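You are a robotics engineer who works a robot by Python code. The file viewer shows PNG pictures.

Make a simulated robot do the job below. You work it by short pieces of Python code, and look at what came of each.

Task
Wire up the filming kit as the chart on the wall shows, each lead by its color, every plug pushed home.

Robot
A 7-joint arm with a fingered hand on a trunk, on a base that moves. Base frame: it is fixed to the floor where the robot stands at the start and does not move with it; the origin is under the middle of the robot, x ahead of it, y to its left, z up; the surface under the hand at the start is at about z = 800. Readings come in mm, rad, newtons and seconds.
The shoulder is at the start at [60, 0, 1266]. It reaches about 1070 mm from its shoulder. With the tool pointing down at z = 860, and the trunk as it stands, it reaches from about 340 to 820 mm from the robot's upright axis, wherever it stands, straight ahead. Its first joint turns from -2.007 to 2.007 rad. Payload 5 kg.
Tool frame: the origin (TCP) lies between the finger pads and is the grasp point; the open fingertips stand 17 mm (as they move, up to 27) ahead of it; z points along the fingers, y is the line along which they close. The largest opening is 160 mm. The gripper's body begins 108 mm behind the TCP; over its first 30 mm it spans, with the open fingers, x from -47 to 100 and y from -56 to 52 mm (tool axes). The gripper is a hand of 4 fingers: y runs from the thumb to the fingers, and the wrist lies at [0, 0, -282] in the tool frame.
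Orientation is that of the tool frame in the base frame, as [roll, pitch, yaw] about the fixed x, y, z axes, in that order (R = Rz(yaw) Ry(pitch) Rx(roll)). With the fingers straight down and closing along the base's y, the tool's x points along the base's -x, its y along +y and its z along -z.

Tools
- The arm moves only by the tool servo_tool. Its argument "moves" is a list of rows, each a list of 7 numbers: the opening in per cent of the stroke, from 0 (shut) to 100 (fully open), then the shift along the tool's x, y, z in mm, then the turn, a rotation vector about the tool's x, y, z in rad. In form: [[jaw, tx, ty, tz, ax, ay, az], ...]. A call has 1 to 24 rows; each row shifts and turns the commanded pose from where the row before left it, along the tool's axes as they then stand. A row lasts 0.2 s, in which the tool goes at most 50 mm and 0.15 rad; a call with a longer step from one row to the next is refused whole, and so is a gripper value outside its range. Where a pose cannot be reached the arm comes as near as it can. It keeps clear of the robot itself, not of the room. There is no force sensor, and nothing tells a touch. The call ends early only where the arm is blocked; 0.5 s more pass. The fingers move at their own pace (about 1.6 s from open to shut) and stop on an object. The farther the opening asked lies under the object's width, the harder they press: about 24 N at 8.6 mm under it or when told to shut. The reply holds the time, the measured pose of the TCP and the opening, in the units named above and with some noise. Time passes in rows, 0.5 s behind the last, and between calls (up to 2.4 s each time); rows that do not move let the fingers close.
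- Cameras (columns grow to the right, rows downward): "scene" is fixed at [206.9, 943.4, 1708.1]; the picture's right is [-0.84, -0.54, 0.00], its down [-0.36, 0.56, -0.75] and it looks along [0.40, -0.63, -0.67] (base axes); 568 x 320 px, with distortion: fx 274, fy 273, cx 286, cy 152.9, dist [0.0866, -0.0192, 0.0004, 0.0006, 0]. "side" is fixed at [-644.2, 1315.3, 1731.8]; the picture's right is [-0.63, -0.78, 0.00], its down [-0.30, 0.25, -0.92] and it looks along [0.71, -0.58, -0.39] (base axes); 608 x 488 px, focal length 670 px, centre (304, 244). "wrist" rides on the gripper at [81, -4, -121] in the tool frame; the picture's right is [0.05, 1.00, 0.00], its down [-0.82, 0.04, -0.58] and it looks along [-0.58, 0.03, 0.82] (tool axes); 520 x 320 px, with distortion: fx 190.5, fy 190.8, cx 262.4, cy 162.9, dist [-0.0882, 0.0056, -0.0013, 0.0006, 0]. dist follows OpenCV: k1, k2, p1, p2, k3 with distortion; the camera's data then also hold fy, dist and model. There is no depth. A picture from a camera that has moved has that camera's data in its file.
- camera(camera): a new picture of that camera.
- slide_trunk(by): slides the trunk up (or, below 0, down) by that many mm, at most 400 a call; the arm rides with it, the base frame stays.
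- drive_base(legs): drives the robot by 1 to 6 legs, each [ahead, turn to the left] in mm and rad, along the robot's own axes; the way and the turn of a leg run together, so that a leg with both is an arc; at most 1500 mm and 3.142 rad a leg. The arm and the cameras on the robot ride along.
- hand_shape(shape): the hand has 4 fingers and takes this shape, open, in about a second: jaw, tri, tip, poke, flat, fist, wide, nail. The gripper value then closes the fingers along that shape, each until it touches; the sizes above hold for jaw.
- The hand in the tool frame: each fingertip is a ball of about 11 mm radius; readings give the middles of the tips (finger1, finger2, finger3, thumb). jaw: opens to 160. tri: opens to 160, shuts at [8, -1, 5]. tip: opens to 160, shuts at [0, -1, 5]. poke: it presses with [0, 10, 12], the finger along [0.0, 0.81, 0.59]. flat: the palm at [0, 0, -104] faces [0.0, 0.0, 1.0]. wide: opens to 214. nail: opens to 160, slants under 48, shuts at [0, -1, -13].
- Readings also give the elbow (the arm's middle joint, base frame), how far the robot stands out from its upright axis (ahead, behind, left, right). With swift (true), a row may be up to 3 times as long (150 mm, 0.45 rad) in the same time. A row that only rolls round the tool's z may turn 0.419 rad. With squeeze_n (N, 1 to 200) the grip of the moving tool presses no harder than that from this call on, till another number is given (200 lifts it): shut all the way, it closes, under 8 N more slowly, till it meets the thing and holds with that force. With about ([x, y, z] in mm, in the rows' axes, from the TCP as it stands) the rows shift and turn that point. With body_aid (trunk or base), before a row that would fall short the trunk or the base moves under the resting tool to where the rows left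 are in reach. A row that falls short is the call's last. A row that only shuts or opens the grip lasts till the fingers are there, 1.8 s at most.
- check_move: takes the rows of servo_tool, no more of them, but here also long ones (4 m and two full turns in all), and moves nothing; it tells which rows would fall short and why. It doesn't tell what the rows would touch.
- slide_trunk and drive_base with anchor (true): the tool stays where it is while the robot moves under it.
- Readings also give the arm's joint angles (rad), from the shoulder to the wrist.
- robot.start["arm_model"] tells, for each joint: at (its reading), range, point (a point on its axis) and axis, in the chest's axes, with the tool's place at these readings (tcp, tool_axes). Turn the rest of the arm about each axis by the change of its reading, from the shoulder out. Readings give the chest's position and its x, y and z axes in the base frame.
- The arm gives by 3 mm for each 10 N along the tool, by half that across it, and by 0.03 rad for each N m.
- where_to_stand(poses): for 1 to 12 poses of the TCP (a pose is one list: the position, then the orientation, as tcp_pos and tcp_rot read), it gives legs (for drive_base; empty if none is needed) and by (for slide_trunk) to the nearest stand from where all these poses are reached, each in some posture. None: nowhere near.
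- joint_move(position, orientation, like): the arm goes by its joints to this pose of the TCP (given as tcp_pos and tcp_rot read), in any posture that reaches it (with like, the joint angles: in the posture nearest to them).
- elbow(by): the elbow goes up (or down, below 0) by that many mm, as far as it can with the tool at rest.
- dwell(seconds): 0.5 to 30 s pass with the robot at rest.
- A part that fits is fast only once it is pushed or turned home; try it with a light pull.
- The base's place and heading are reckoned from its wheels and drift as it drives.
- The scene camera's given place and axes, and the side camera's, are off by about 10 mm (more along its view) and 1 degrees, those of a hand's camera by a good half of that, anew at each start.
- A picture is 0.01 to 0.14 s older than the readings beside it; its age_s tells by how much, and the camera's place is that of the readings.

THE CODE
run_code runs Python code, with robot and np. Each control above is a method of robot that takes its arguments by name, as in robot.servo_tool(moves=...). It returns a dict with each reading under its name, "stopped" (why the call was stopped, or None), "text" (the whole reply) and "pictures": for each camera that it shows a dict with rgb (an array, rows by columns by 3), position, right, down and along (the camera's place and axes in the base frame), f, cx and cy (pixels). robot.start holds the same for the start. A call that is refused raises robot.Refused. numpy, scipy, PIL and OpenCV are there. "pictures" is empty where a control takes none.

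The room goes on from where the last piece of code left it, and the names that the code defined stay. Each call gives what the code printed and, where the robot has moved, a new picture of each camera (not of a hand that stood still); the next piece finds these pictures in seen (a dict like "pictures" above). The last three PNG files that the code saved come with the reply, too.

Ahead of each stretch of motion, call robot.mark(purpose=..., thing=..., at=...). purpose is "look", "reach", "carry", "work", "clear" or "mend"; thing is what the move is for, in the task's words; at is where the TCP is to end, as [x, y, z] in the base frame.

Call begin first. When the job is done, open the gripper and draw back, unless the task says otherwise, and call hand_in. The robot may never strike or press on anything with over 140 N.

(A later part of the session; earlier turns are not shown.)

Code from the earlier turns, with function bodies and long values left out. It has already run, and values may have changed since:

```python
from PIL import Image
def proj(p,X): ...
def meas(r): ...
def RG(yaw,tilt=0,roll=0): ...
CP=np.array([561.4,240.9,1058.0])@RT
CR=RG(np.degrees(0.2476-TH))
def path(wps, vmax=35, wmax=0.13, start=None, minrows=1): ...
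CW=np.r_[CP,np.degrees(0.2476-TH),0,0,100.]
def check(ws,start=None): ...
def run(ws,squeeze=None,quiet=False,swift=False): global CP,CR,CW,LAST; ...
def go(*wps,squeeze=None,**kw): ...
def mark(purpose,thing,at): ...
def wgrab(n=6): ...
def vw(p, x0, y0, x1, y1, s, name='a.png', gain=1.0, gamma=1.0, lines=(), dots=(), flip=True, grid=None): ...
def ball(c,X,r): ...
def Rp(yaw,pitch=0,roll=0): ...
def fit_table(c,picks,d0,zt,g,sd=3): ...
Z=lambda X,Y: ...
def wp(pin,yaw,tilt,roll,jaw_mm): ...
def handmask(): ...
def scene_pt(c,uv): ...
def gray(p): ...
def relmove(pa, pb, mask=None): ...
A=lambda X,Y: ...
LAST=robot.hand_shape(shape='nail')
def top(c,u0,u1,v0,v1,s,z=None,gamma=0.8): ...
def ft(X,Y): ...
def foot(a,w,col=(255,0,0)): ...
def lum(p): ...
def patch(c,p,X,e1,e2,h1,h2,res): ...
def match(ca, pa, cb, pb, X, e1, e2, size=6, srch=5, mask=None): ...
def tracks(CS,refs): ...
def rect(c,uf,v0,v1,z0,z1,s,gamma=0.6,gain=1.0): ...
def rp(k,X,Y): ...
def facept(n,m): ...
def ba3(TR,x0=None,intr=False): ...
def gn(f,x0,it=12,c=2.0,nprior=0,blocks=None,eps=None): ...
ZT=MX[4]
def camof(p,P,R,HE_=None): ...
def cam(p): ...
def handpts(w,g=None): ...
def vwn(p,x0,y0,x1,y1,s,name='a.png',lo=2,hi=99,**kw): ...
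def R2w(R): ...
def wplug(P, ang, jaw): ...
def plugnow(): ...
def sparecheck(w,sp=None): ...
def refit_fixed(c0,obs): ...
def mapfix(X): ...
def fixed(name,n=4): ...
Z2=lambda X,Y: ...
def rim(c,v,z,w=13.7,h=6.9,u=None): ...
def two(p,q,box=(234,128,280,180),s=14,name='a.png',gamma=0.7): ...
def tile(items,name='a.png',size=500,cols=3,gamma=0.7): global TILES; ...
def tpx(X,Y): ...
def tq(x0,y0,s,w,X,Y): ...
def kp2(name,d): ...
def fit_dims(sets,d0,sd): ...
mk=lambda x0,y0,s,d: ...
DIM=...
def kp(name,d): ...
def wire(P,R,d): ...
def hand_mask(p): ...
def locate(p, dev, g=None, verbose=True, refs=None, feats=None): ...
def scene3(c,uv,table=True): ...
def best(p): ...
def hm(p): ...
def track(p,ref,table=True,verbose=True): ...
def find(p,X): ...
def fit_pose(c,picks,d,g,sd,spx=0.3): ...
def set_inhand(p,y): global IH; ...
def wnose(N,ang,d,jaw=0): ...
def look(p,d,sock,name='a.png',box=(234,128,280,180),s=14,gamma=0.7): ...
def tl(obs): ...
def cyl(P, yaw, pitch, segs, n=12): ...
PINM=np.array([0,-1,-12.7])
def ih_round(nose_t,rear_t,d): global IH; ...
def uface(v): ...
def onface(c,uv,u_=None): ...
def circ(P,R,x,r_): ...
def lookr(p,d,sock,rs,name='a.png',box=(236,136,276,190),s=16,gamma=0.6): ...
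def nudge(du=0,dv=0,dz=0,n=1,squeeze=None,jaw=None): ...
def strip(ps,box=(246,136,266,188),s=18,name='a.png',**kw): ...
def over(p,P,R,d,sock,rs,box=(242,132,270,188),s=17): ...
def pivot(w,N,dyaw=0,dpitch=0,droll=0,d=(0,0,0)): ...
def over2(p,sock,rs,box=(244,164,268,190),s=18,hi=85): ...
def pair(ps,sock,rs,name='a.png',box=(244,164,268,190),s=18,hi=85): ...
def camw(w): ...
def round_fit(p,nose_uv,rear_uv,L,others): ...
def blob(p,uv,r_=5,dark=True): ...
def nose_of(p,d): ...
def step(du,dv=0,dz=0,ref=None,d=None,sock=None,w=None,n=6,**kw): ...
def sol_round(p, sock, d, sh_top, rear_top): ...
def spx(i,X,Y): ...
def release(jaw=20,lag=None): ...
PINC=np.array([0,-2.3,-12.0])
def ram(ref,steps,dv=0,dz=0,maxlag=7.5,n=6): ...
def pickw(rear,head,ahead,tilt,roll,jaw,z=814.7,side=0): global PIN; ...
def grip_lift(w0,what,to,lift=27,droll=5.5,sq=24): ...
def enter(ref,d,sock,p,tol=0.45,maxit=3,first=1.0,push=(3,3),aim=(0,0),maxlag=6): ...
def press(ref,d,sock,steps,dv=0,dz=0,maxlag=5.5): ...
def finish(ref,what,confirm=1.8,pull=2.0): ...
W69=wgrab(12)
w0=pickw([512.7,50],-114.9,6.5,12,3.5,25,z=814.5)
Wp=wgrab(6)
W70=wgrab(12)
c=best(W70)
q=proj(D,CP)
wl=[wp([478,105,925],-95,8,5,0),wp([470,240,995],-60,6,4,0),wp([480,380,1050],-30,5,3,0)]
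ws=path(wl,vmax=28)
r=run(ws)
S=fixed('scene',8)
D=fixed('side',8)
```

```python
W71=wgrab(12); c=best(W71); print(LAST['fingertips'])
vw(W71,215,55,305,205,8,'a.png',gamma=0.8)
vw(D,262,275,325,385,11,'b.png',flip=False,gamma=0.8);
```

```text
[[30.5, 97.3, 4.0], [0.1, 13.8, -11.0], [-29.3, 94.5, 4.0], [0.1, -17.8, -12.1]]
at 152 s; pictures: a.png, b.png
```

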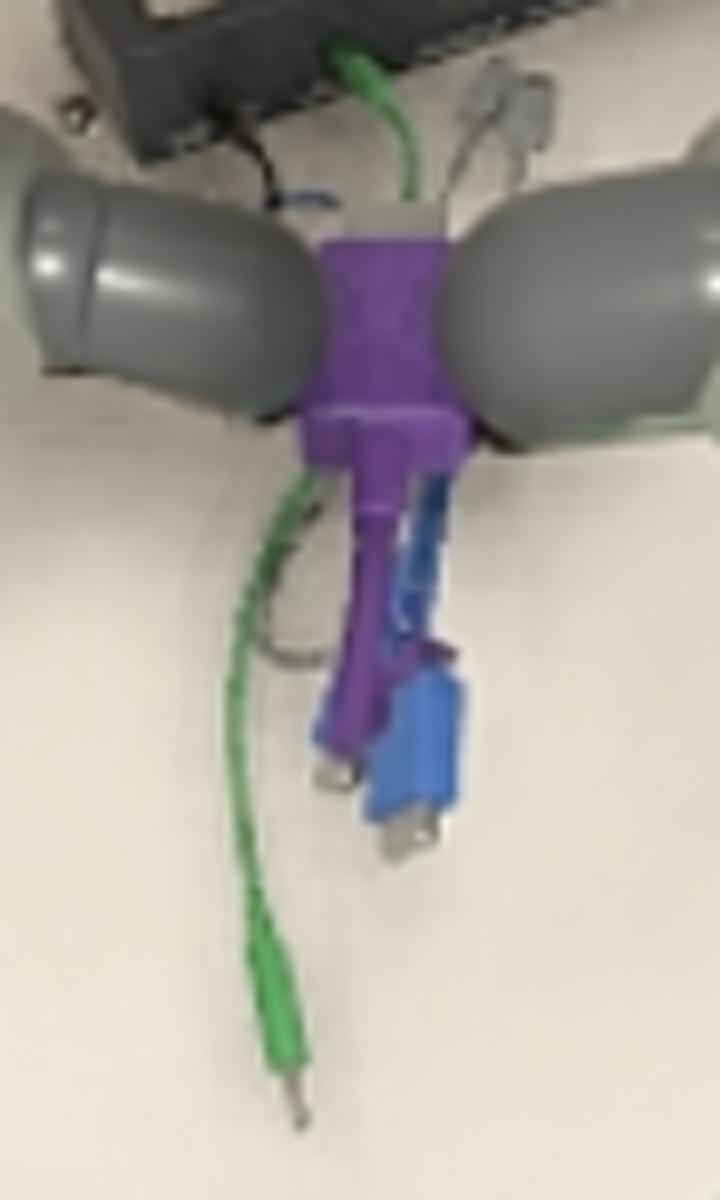

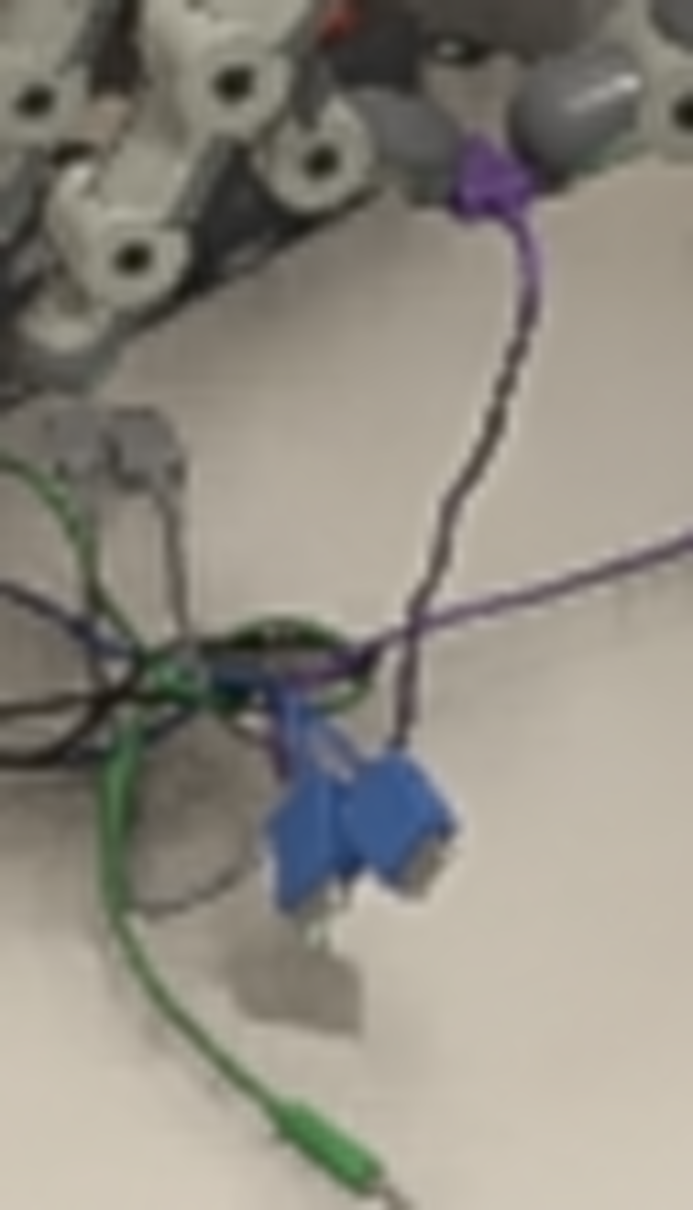

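```python
wl=[wp([462,440,1045],20,20,3,0),wp([450,510,1030],70,33,3,0)]
ws=path(wl,vmax=22); print(len(ws),check(ws)[:300])
r=run(ws)
S=fixed('scene',8); D=fixed('side',8); W72=wgrab(8)
vw(D,190,230,400,420,6,'a.png',flip=False,gamma=0.8); vw(S,230,170,340,280,10,'b.png',flip=False,gamma=0.8);
```

```text
15 would fall short: row 9, 10 (row 9: joint 4 at its end (1 is at the shoulder); short by 5.0 mm and 0.07 rad; another posture of the arm reaches the last pose; with body_aid the robot looks for a place from which the rows are in reach)
fingertips at the last pose, as now bent (base frame): [[219.0, 5
t 153.9 cmd [ 449.6  517.1 1020.1   70.    33.     3.     0. ] err [ 14.2 -62.8  12. ] [ -8.64   7.76 -42.39] w 5.8 q [-0.7   0.18 -0.03  2.56 -0.94  0.04 -0.42] tips [0.1, 13.8, -11.0] [0.1, -17.8, -12.1]
STOP clock: 153.9
tcp_pos: [348.0, 548.1, 1032.1]
tcp_rot: [3.084, 0.377, -2.464]
gripper_width: 5.8
shape: nail
fingertips: [[29.7, 96.3, 4.1], [0.1, 13.8, -11.0], [-29.3, 94.5, 4.0], [0.1, -17.8, -12.1]]
joint angles: [-0.702, 0.18, -0.03, 2.562, -0.942, 0.04, -0.419]
elbow: [162.0, 321.0, 1641.4]
out of reach, approached as far as the arm can: row 9 (row 9: joint 4 at its end (1 is at the shoulder); short by 5.0 mm and 0.07 rad)
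joints allow a turn about the tool's z of: [5.76, -2.967]
trunk travel left (down, up): [-875.0, 115.0]
robot x, y, heading: [39.8, 218.1, 0.25]
stands out: [416.0, 302.0, 358.0, 345.0]
chest position: [38.6, 219.7, 1266.7]
chest axes: [[0.9692, 0.2462, 0.0002], [-0.2462, 0.9692, -0.0001], [-0.0002, 0.0, 1.0]]
Traceback (most recent call last):
  File "code146", line 3, in <module>
    r=run(ws)
  File "code11", line 17, in run
    print('STOP',r['text']); raise RuntimeError('stopped')
                             ^^^^^^^^^^^^^^^^^^^^^^^^^^^^^
RuntimeError: stopped
at 154 s; pictures: scene, wrist, side
```

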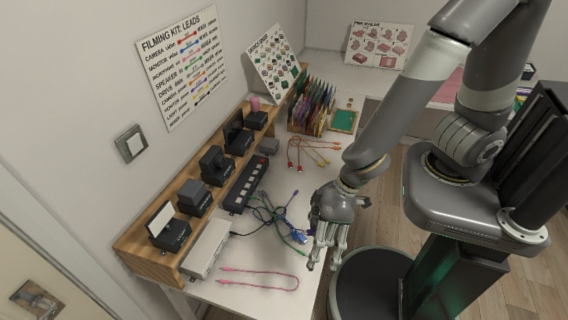

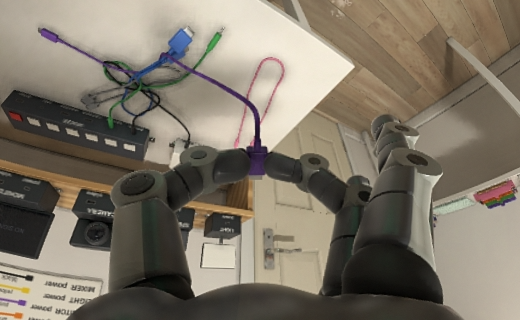

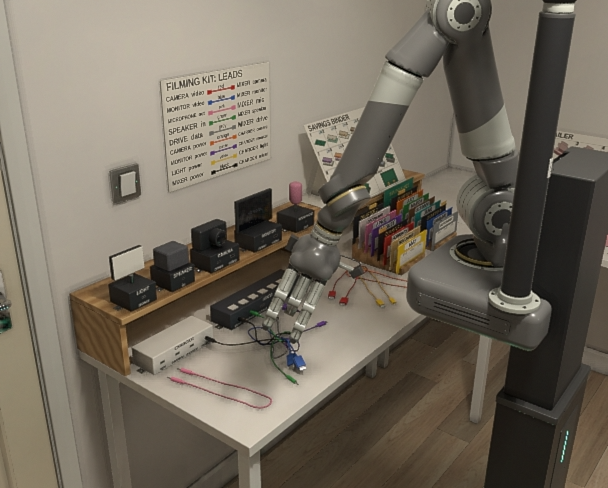

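```python
def resync():
    global CP,CR,CW
    CP,CR=meas(LAST); y_,t_,r_=R2w(CR); y_+=360*np.round((CW[3]-y_)/360); CW=np.r_[CP,y_,t_,r_,CW[6]]; CR=RG(*CW[3:6]); print('resync',CW.round(1))
resync()
def safe(ws,**kw):
    t=check(ws)
    if not t.startswith('every'): print(t); raise RuntimeError('not in reach')
    return run(ws,**kw)
S=fixed('scene',8); D=fixed('side',8); W72=wgrab(8)
vw(D,230,295,350,400,10,'a.png',flip=False,gamma=0.8); vw(S,240,180,320,265,13,'b.png',flip=False,gamma=0.8); vw(W72,20,15,290,190,5.5,'c.png',gamma=0.8);
```

```text
resync [ 463.8  454.3 1032.1   26.9   21.6    3.1    0. ]
at 154 s; pictures: a.png, b.png, c.png
```

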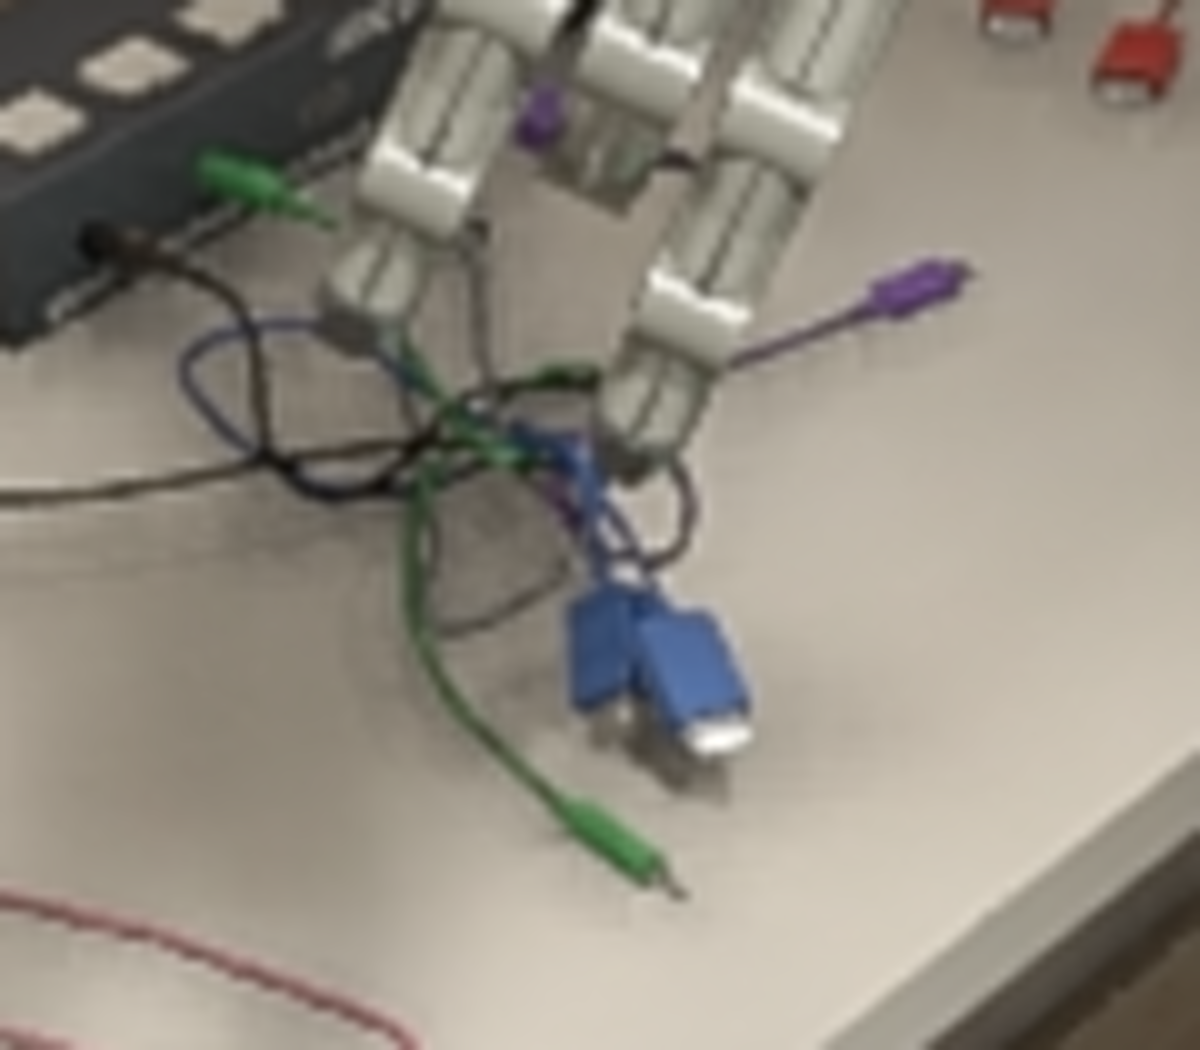

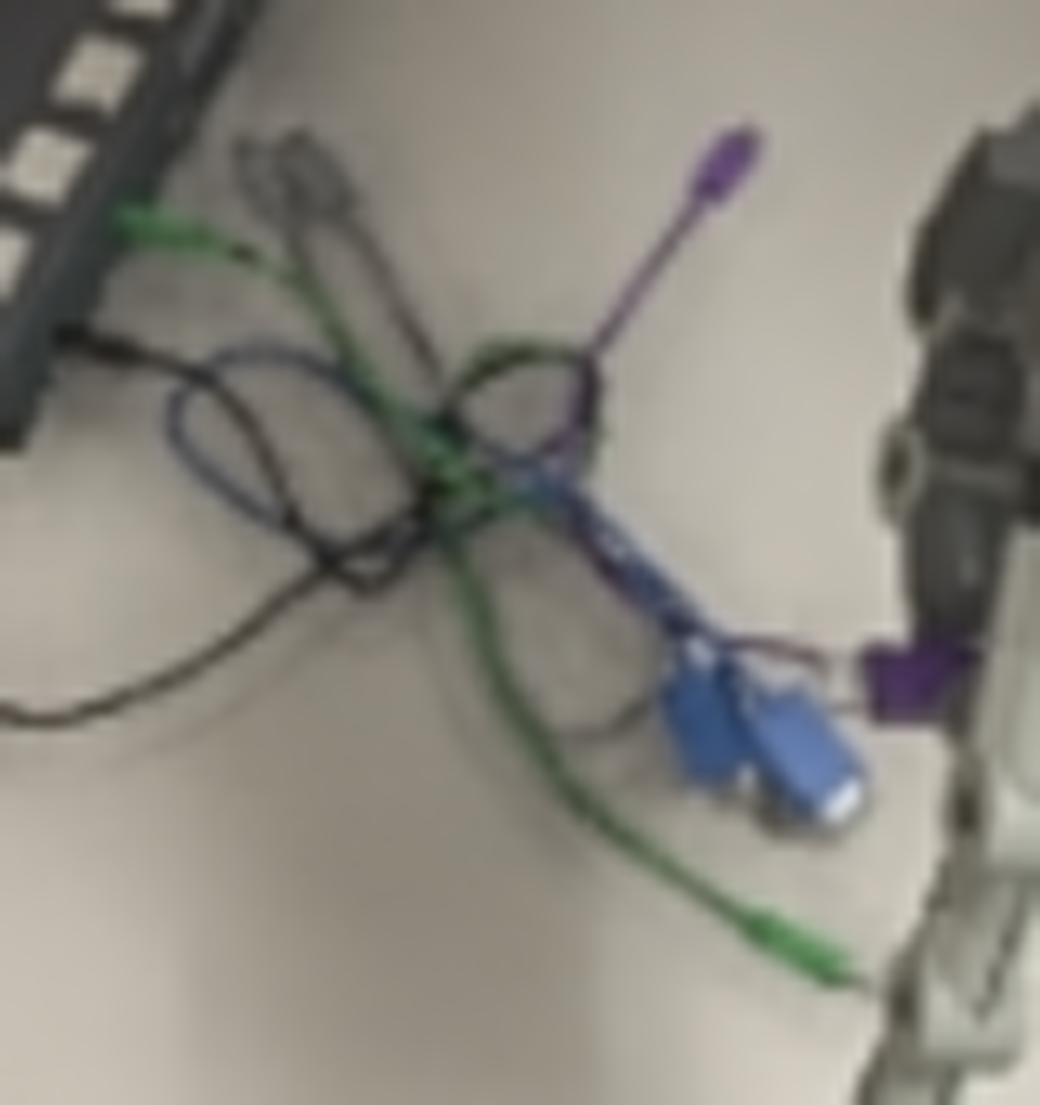

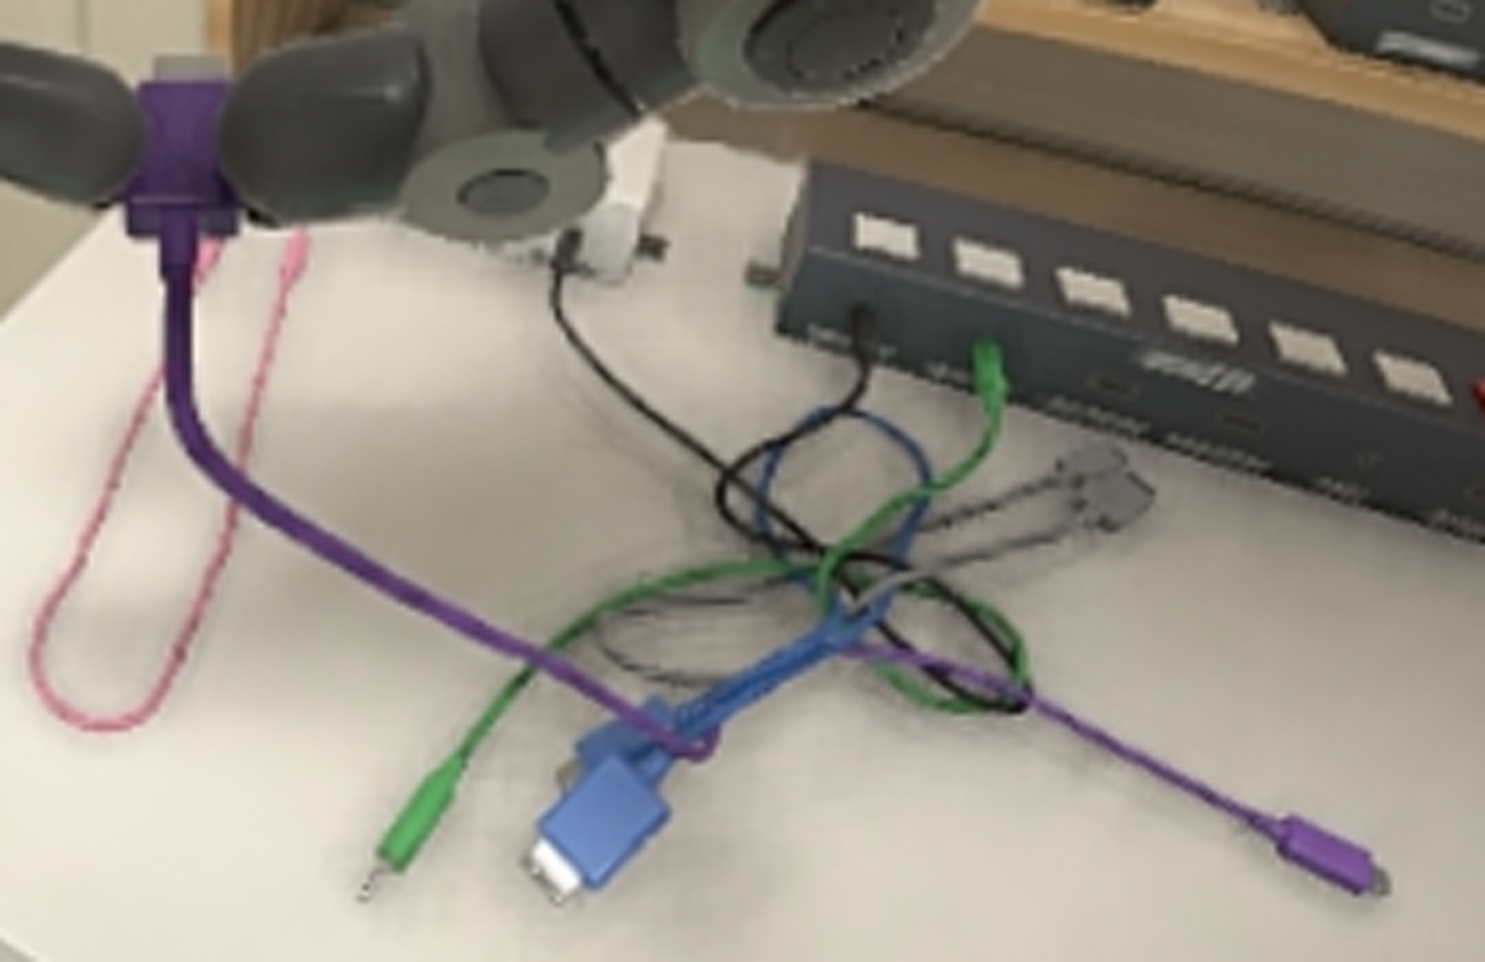

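```python
wl=[wp([495,580,1110],25,18,3,0)]
r=safe(path(wl,vmax=20)); resync()
S=fixed('scene',8); D=fixed('side',8); W73=wgrab(8)
vw(D,230,285,350,400,9,'a.png',flip=False,gamma=0.8); vw(W73,20,15,290,190,5.5,'c.png',gamma=0.8);
```

```text
t 156.4 cmd [ 497.1  584.2 1098.7   25.    18.     3.     0. ] err [ 3.  -0.3 -0. ] [-0.38 -0.   -0.16] w 5.5 q [-0.43  0.29  0.47  2.14 -0.63  0.56 -0.86] tips [0.1, 13.8, -11.0] [0.1, -17.8, -12.1]
resync [ 500.2  583.8 1098.7   24.8   17.8    2.7    0. ]
at 157 s; pictures: scene, wrist, side, a.png, c.png
```

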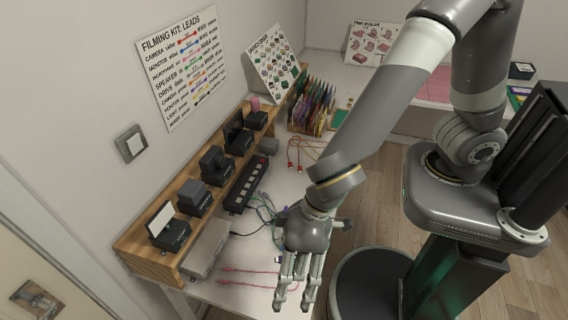

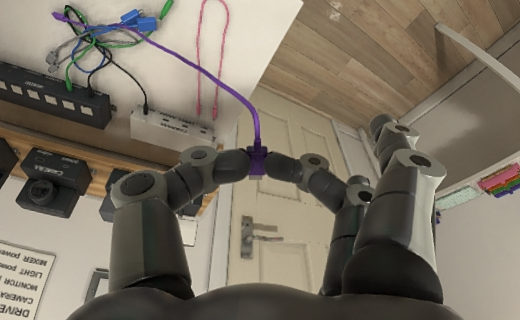

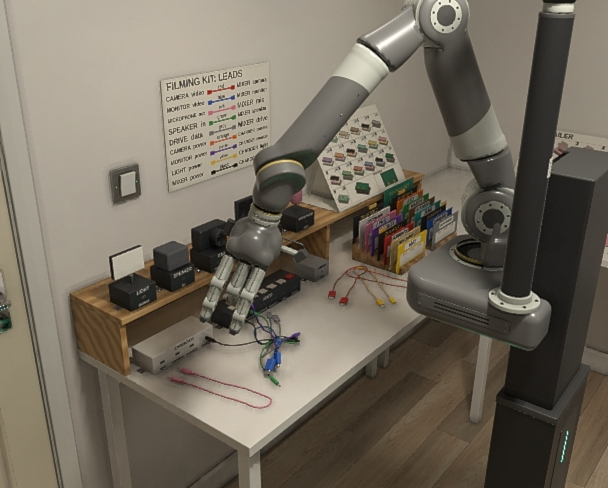

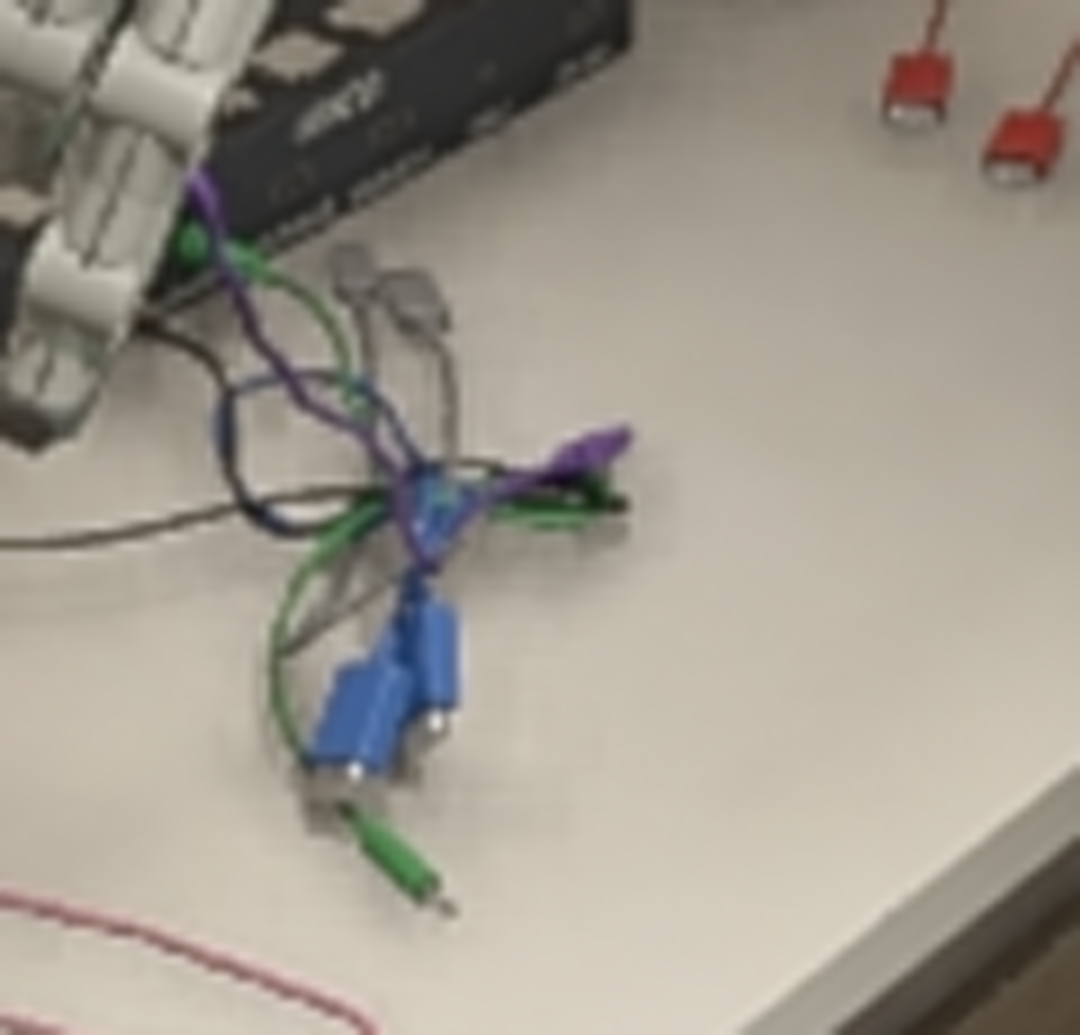

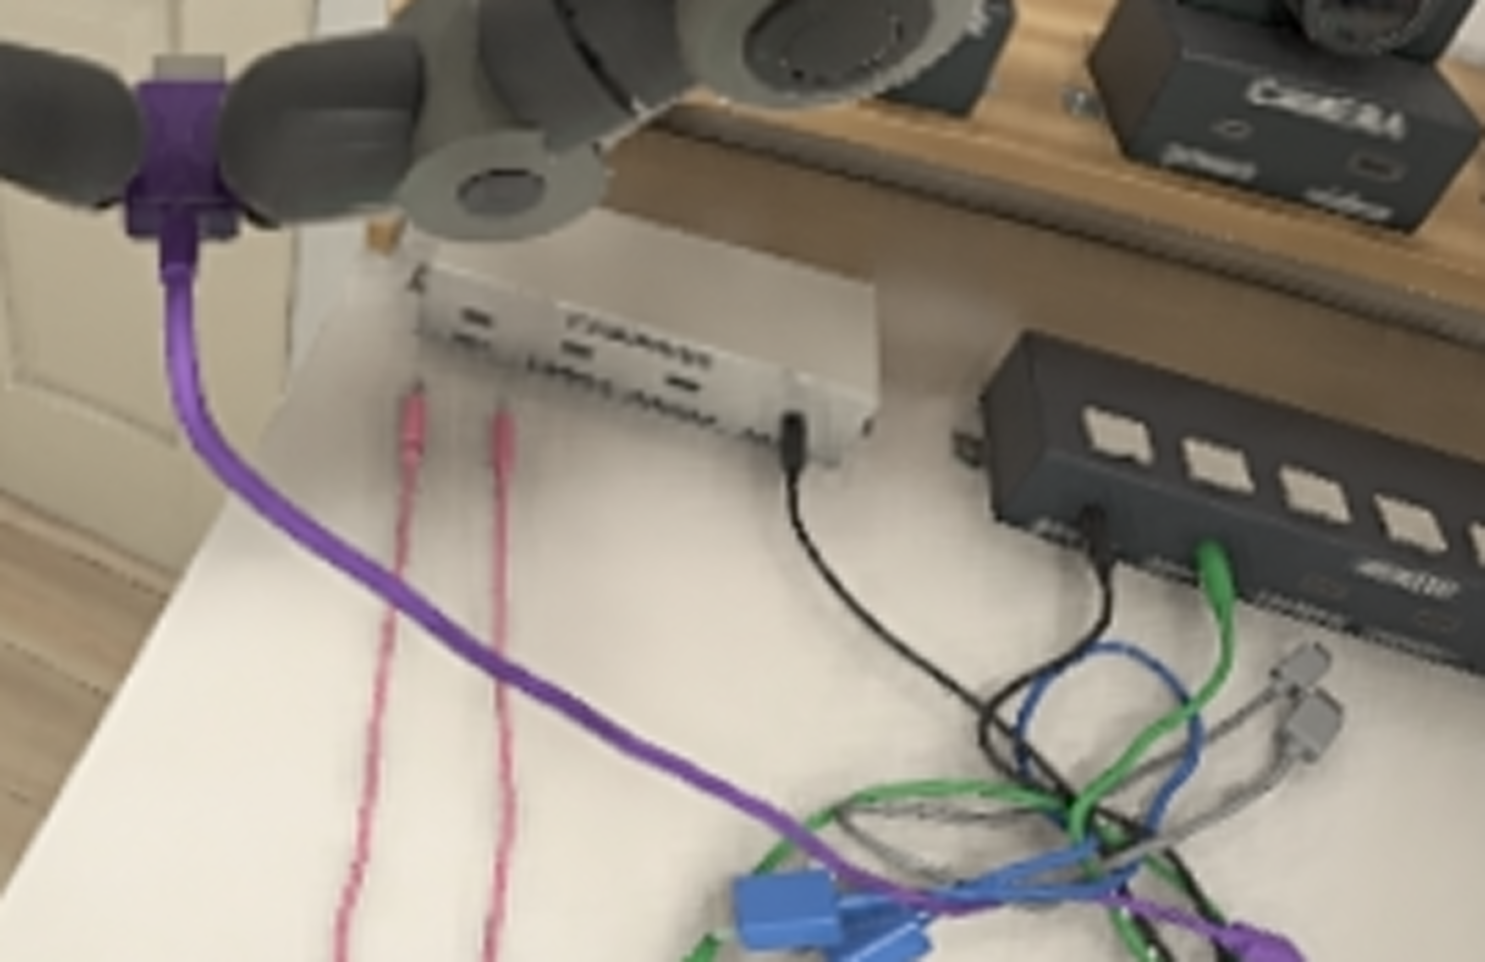

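```python
wl=[wp([505,610,1235],25,18,3,0)]
r=safe(path(wl,vmax=20))
S=fixed('scene',8); D=fixed('side',8); W74=wgrab(8)
vw(D,210,245,350,400,7,'a.png',flip=False,gamma=0.8); vw(W74,20,0,290,190,5.5,'c.png',gamma=0.8);
```

```text
t 159.2 cmd [ 507.1  614.2 1223.7   25.    18.     3.     0. ] err [-3.2  1.1  1. ] [0.11 0.09 0.12] w 5.4 q [-0.37  0.16  0.56  1.93 -0.51  0.92 -1.15] tips [0.1, 13.8, -11.0] [0.1, -17.8, -12.1]
at 160 s; pictures: scene, wrist, side, a.png, c.png
```

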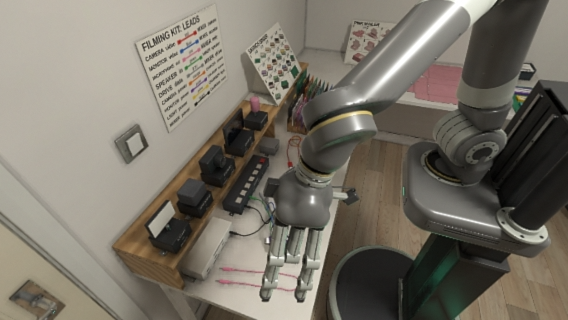

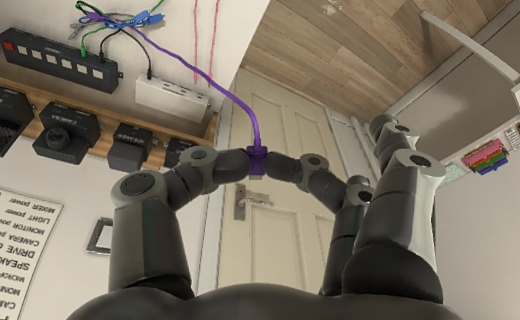

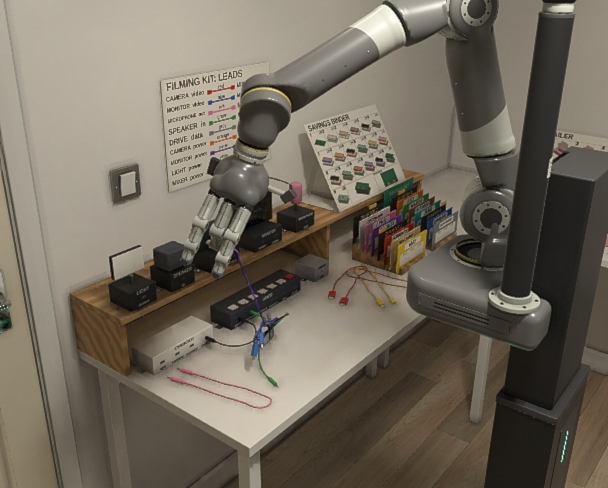

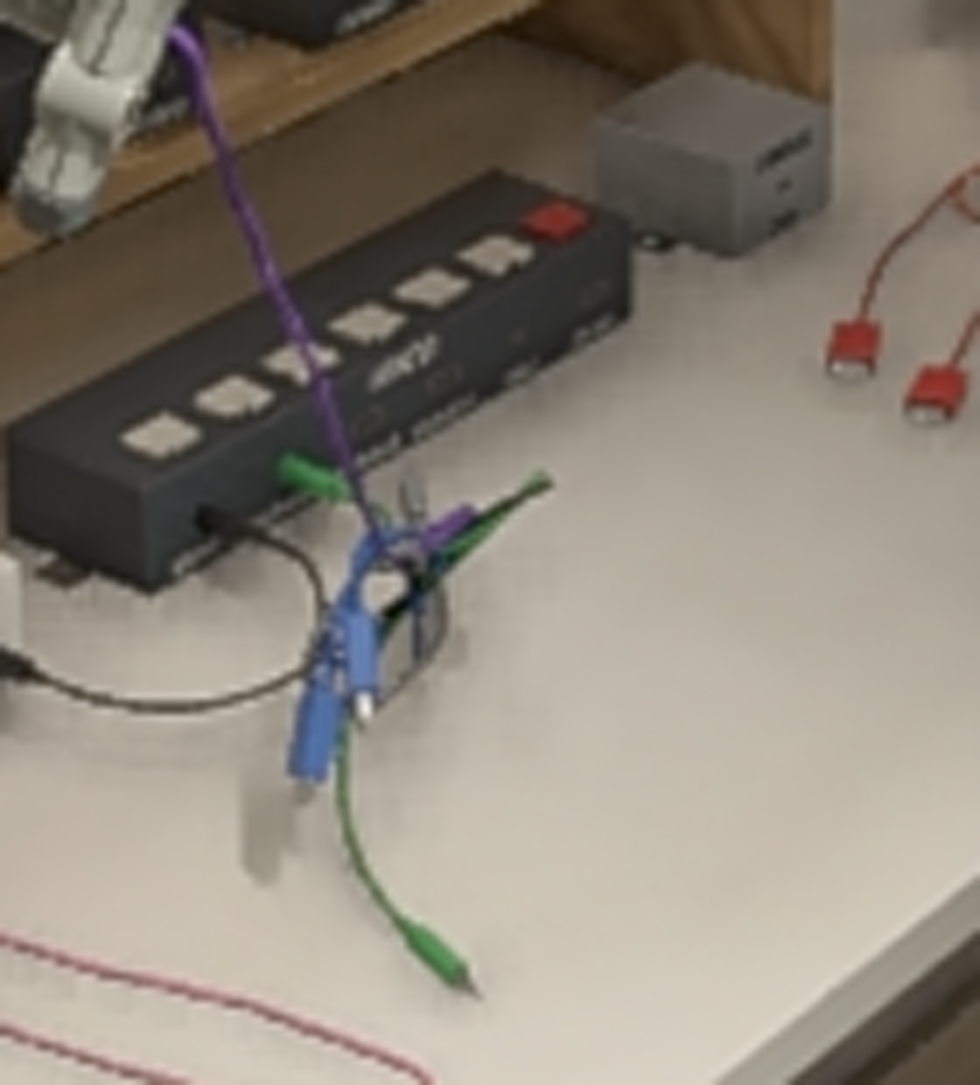

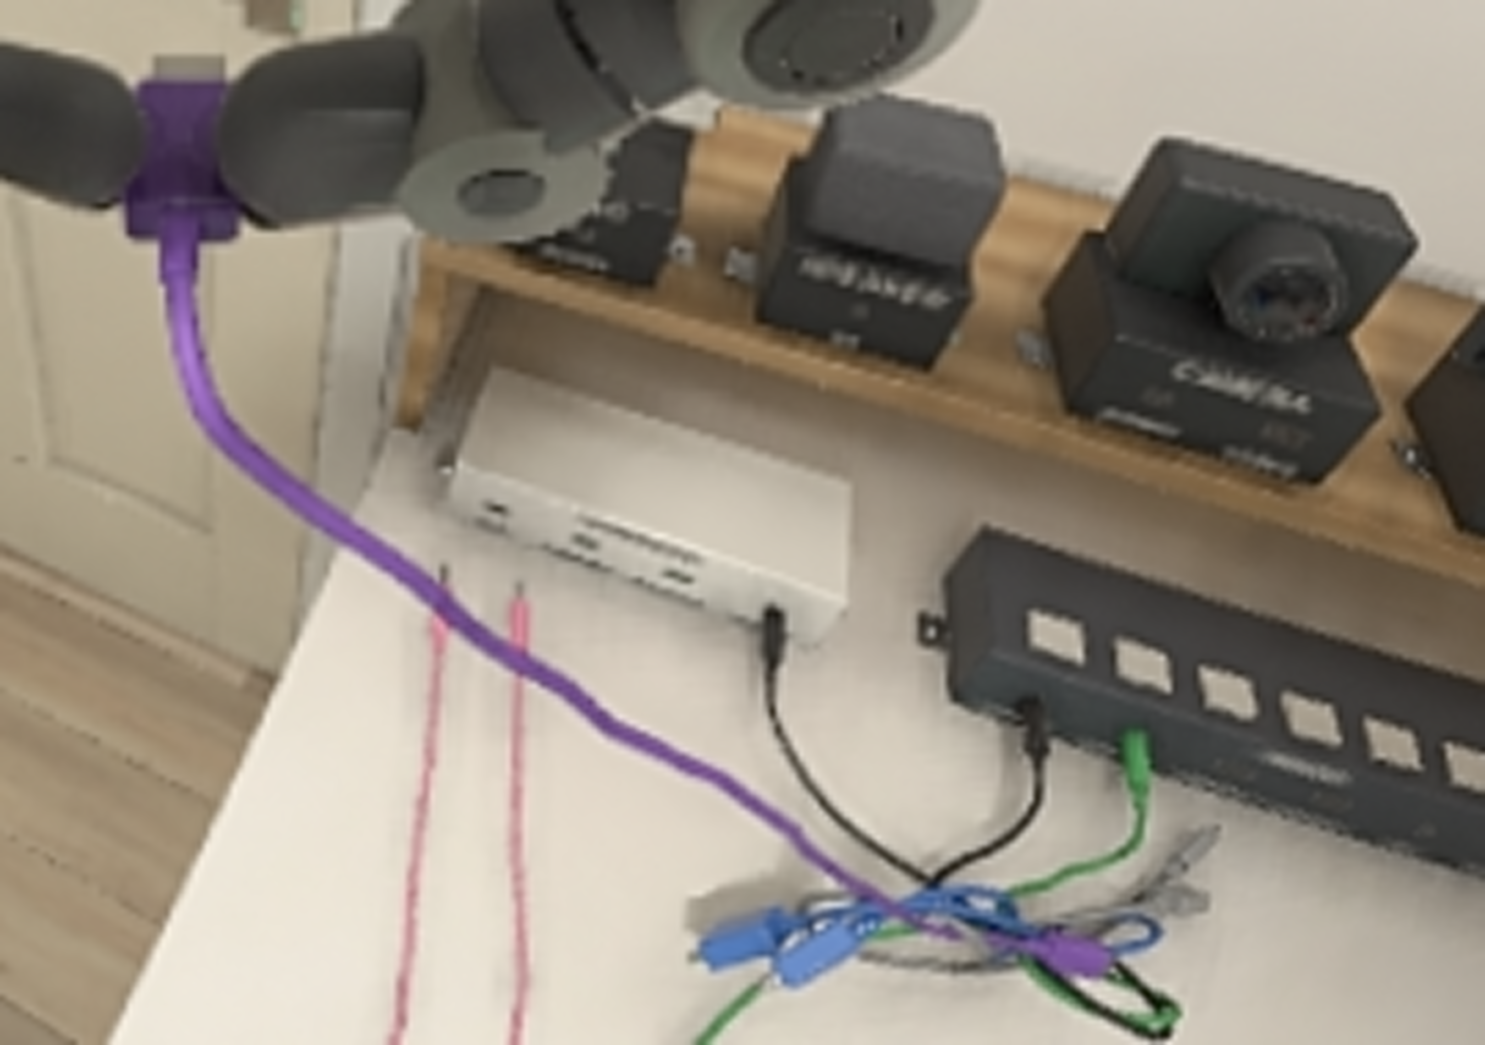

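```python
import inspect
import io,contextlib
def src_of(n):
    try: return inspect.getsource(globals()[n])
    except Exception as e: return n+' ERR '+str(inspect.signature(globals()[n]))
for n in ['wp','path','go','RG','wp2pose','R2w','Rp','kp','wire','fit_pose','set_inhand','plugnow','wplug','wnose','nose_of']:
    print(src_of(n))
print(DIM, PINM, PINC)
```

```text
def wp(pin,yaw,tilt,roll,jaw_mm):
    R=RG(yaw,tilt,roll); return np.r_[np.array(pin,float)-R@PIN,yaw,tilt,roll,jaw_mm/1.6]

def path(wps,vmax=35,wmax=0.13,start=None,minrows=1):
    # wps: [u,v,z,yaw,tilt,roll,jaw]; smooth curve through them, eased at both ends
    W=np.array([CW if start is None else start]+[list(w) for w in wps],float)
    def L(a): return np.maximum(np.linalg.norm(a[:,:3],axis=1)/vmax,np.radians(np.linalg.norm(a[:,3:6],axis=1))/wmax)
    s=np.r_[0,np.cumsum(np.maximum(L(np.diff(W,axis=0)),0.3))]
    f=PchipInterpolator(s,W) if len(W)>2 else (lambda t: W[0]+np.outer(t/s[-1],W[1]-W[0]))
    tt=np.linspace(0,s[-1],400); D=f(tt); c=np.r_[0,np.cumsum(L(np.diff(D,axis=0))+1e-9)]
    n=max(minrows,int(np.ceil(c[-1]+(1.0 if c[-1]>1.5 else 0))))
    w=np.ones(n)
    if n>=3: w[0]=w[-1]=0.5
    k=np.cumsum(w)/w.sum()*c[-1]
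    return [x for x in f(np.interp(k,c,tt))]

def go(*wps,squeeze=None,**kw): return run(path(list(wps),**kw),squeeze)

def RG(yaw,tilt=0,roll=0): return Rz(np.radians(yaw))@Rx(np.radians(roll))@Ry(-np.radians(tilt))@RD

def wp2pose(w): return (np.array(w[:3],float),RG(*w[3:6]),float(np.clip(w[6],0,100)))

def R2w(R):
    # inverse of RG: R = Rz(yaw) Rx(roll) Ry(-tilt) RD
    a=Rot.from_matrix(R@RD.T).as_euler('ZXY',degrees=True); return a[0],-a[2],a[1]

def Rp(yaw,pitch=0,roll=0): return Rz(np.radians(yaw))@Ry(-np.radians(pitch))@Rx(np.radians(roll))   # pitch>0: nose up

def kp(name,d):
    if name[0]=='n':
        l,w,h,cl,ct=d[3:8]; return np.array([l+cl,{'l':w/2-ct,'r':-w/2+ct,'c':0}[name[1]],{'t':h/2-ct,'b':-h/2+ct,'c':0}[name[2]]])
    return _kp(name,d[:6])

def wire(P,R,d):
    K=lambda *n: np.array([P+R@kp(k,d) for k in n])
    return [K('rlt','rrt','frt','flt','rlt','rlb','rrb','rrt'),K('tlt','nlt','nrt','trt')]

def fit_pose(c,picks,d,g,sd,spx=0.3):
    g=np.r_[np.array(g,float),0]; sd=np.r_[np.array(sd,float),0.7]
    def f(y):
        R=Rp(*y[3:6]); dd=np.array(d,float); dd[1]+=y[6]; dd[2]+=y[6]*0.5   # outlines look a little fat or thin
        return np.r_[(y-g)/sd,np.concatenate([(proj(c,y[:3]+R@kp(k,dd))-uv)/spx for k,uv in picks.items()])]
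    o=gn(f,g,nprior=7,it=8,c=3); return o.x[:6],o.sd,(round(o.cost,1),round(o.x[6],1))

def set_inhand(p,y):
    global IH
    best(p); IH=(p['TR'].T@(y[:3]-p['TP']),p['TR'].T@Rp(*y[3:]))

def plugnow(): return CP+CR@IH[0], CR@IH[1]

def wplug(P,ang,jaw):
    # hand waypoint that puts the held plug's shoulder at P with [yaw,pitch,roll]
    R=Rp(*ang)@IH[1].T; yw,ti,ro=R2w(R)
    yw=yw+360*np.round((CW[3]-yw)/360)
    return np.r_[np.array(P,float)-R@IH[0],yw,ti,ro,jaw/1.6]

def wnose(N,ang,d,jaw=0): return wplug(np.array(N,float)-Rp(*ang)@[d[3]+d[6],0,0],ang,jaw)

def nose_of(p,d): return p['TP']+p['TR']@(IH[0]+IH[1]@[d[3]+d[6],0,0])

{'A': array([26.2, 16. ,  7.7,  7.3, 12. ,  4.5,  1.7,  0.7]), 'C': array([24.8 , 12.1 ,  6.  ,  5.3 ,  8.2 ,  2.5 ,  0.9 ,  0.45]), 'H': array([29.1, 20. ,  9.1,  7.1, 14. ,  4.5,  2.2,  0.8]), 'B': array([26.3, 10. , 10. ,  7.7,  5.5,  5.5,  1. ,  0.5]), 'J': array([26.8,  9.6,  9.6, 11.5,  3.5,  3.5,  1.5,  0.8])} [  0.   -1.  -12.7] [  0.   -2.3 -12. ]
at 160 s; pictures: none, as the robot has not moved
```

```python
S=fixed('scene',6); D=fixed('side',6); W75=wgrab(6)
vw(S,0,0,568,320,2.2,'s.png',flip=False); vw(D,0,0,608,488,2,'d.png',flip=False); vw(W75,0,0,520,320,2.4,'w.png',gamma=0.8)
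print(CW, meas(LAST)[0], LAST['gripper_width'])
```

```text
[ 507.138  614.19  1223.723   25.      18.       3.       0.   ] [ 503.949  615.314 1224.7  ] 5.4
at 160 s; pictures: s.png, d.png, w.png
```

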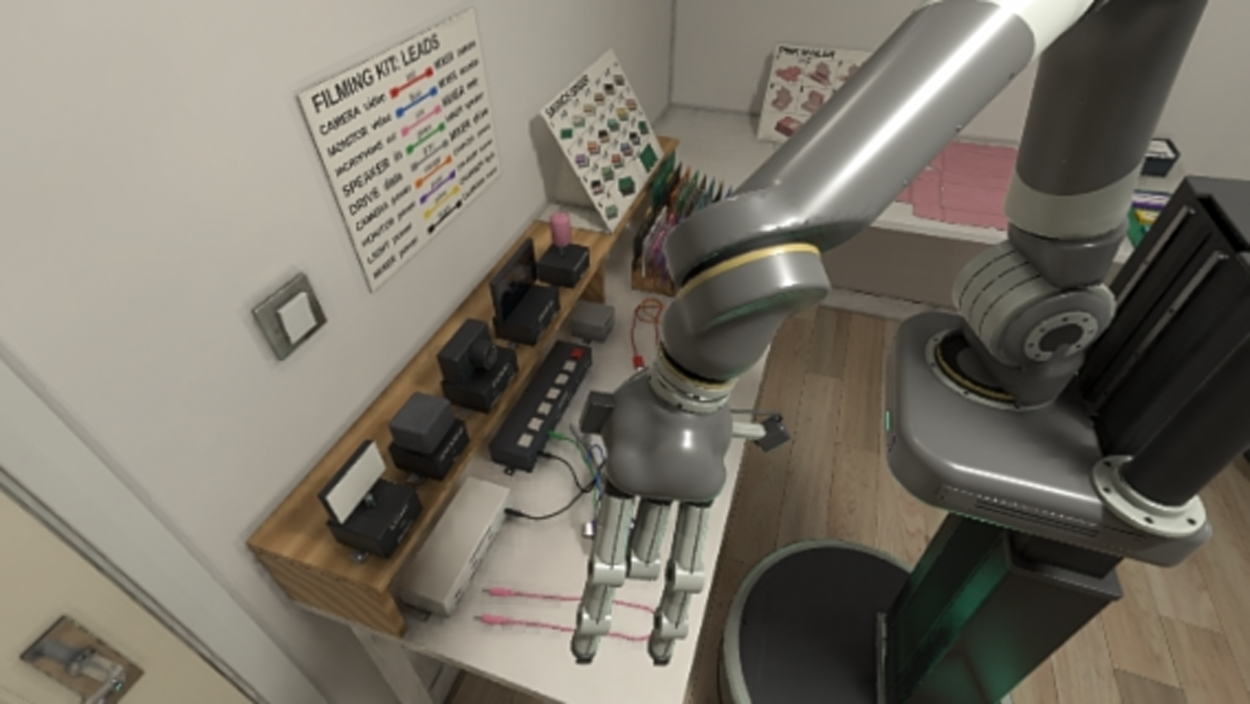

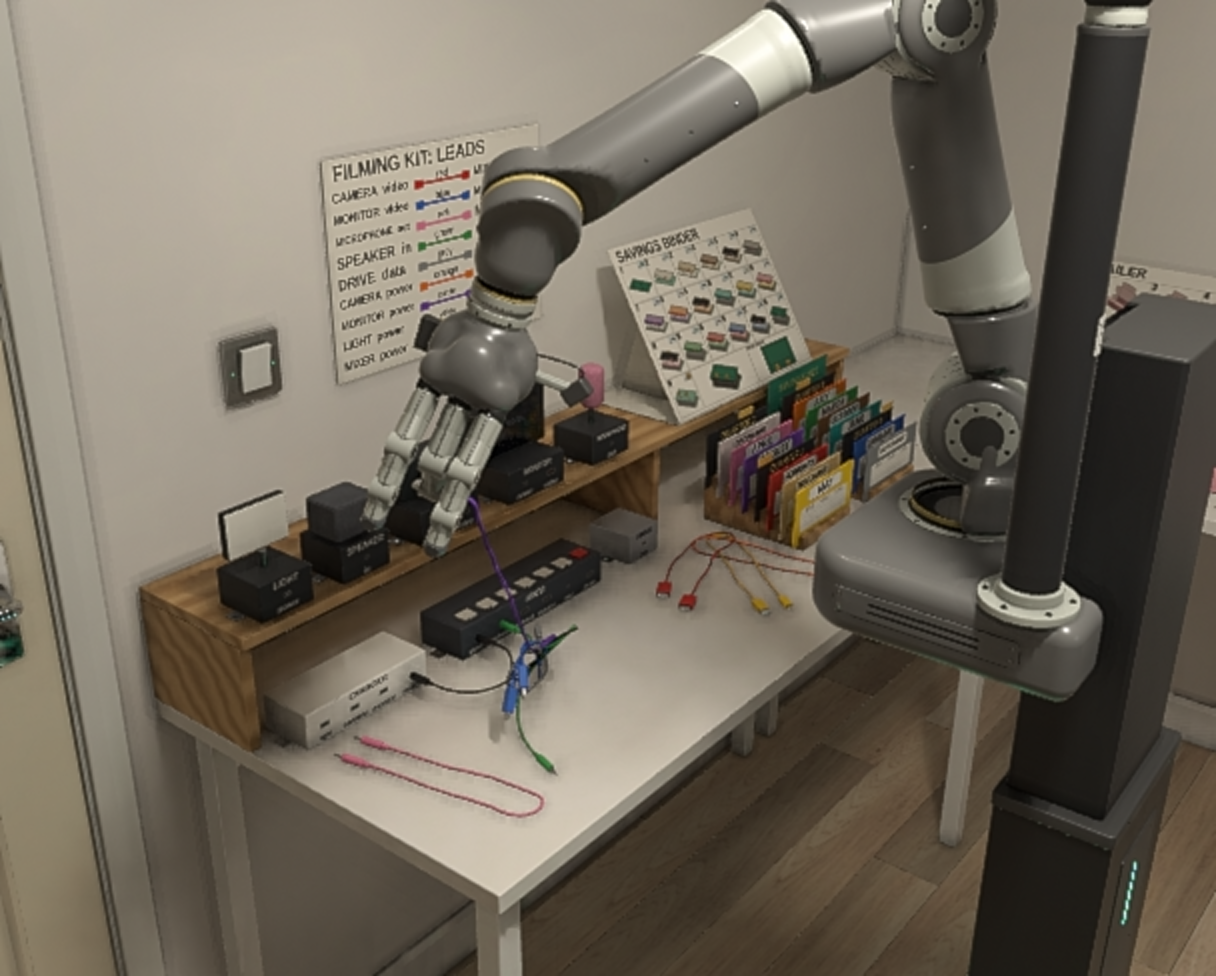

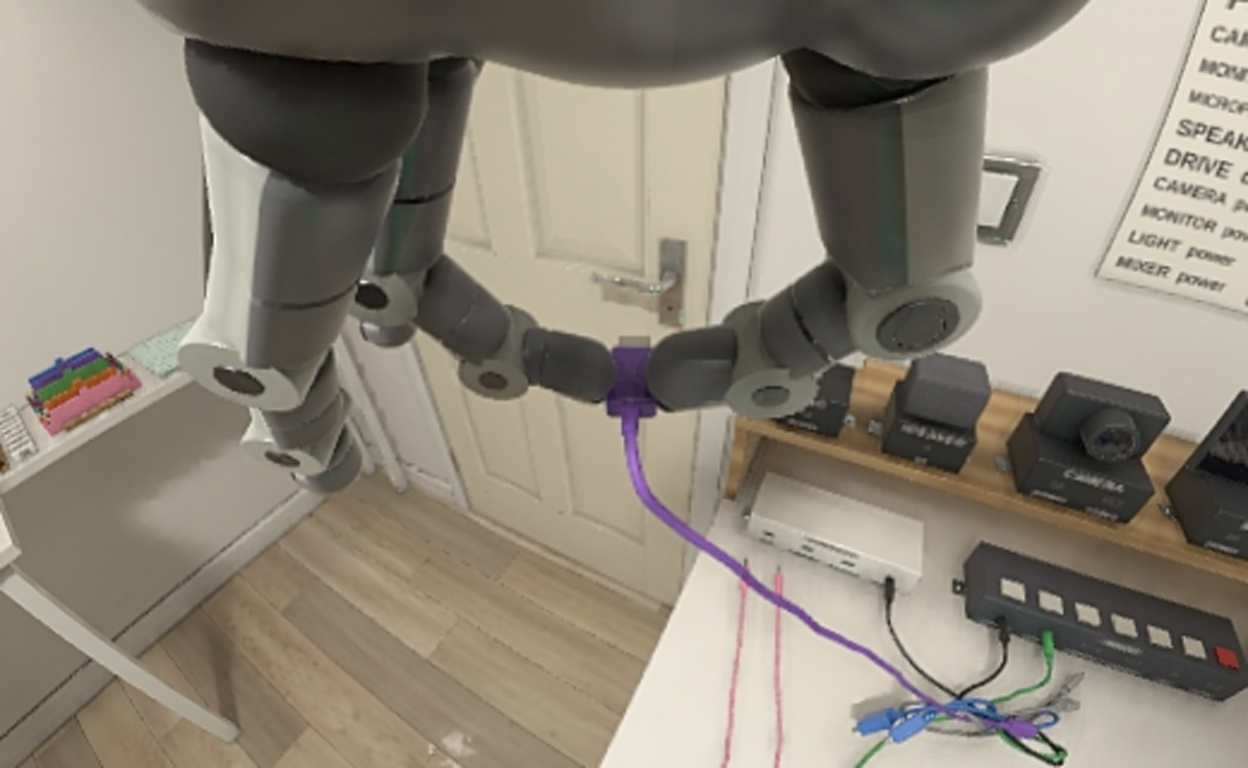

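```python
vwn(W75,40,0,190,90,8,'a.png',gamma=0.8)
vwn(D,220,295,310,395,10,'b.png',flip=False,gamma=0.8)
vwn(S,235,180,300,255,12,'c.png',flip=False,gamma=0.8)
```

```text
at 160 s; pictures: a.png, b.png, c.png
```

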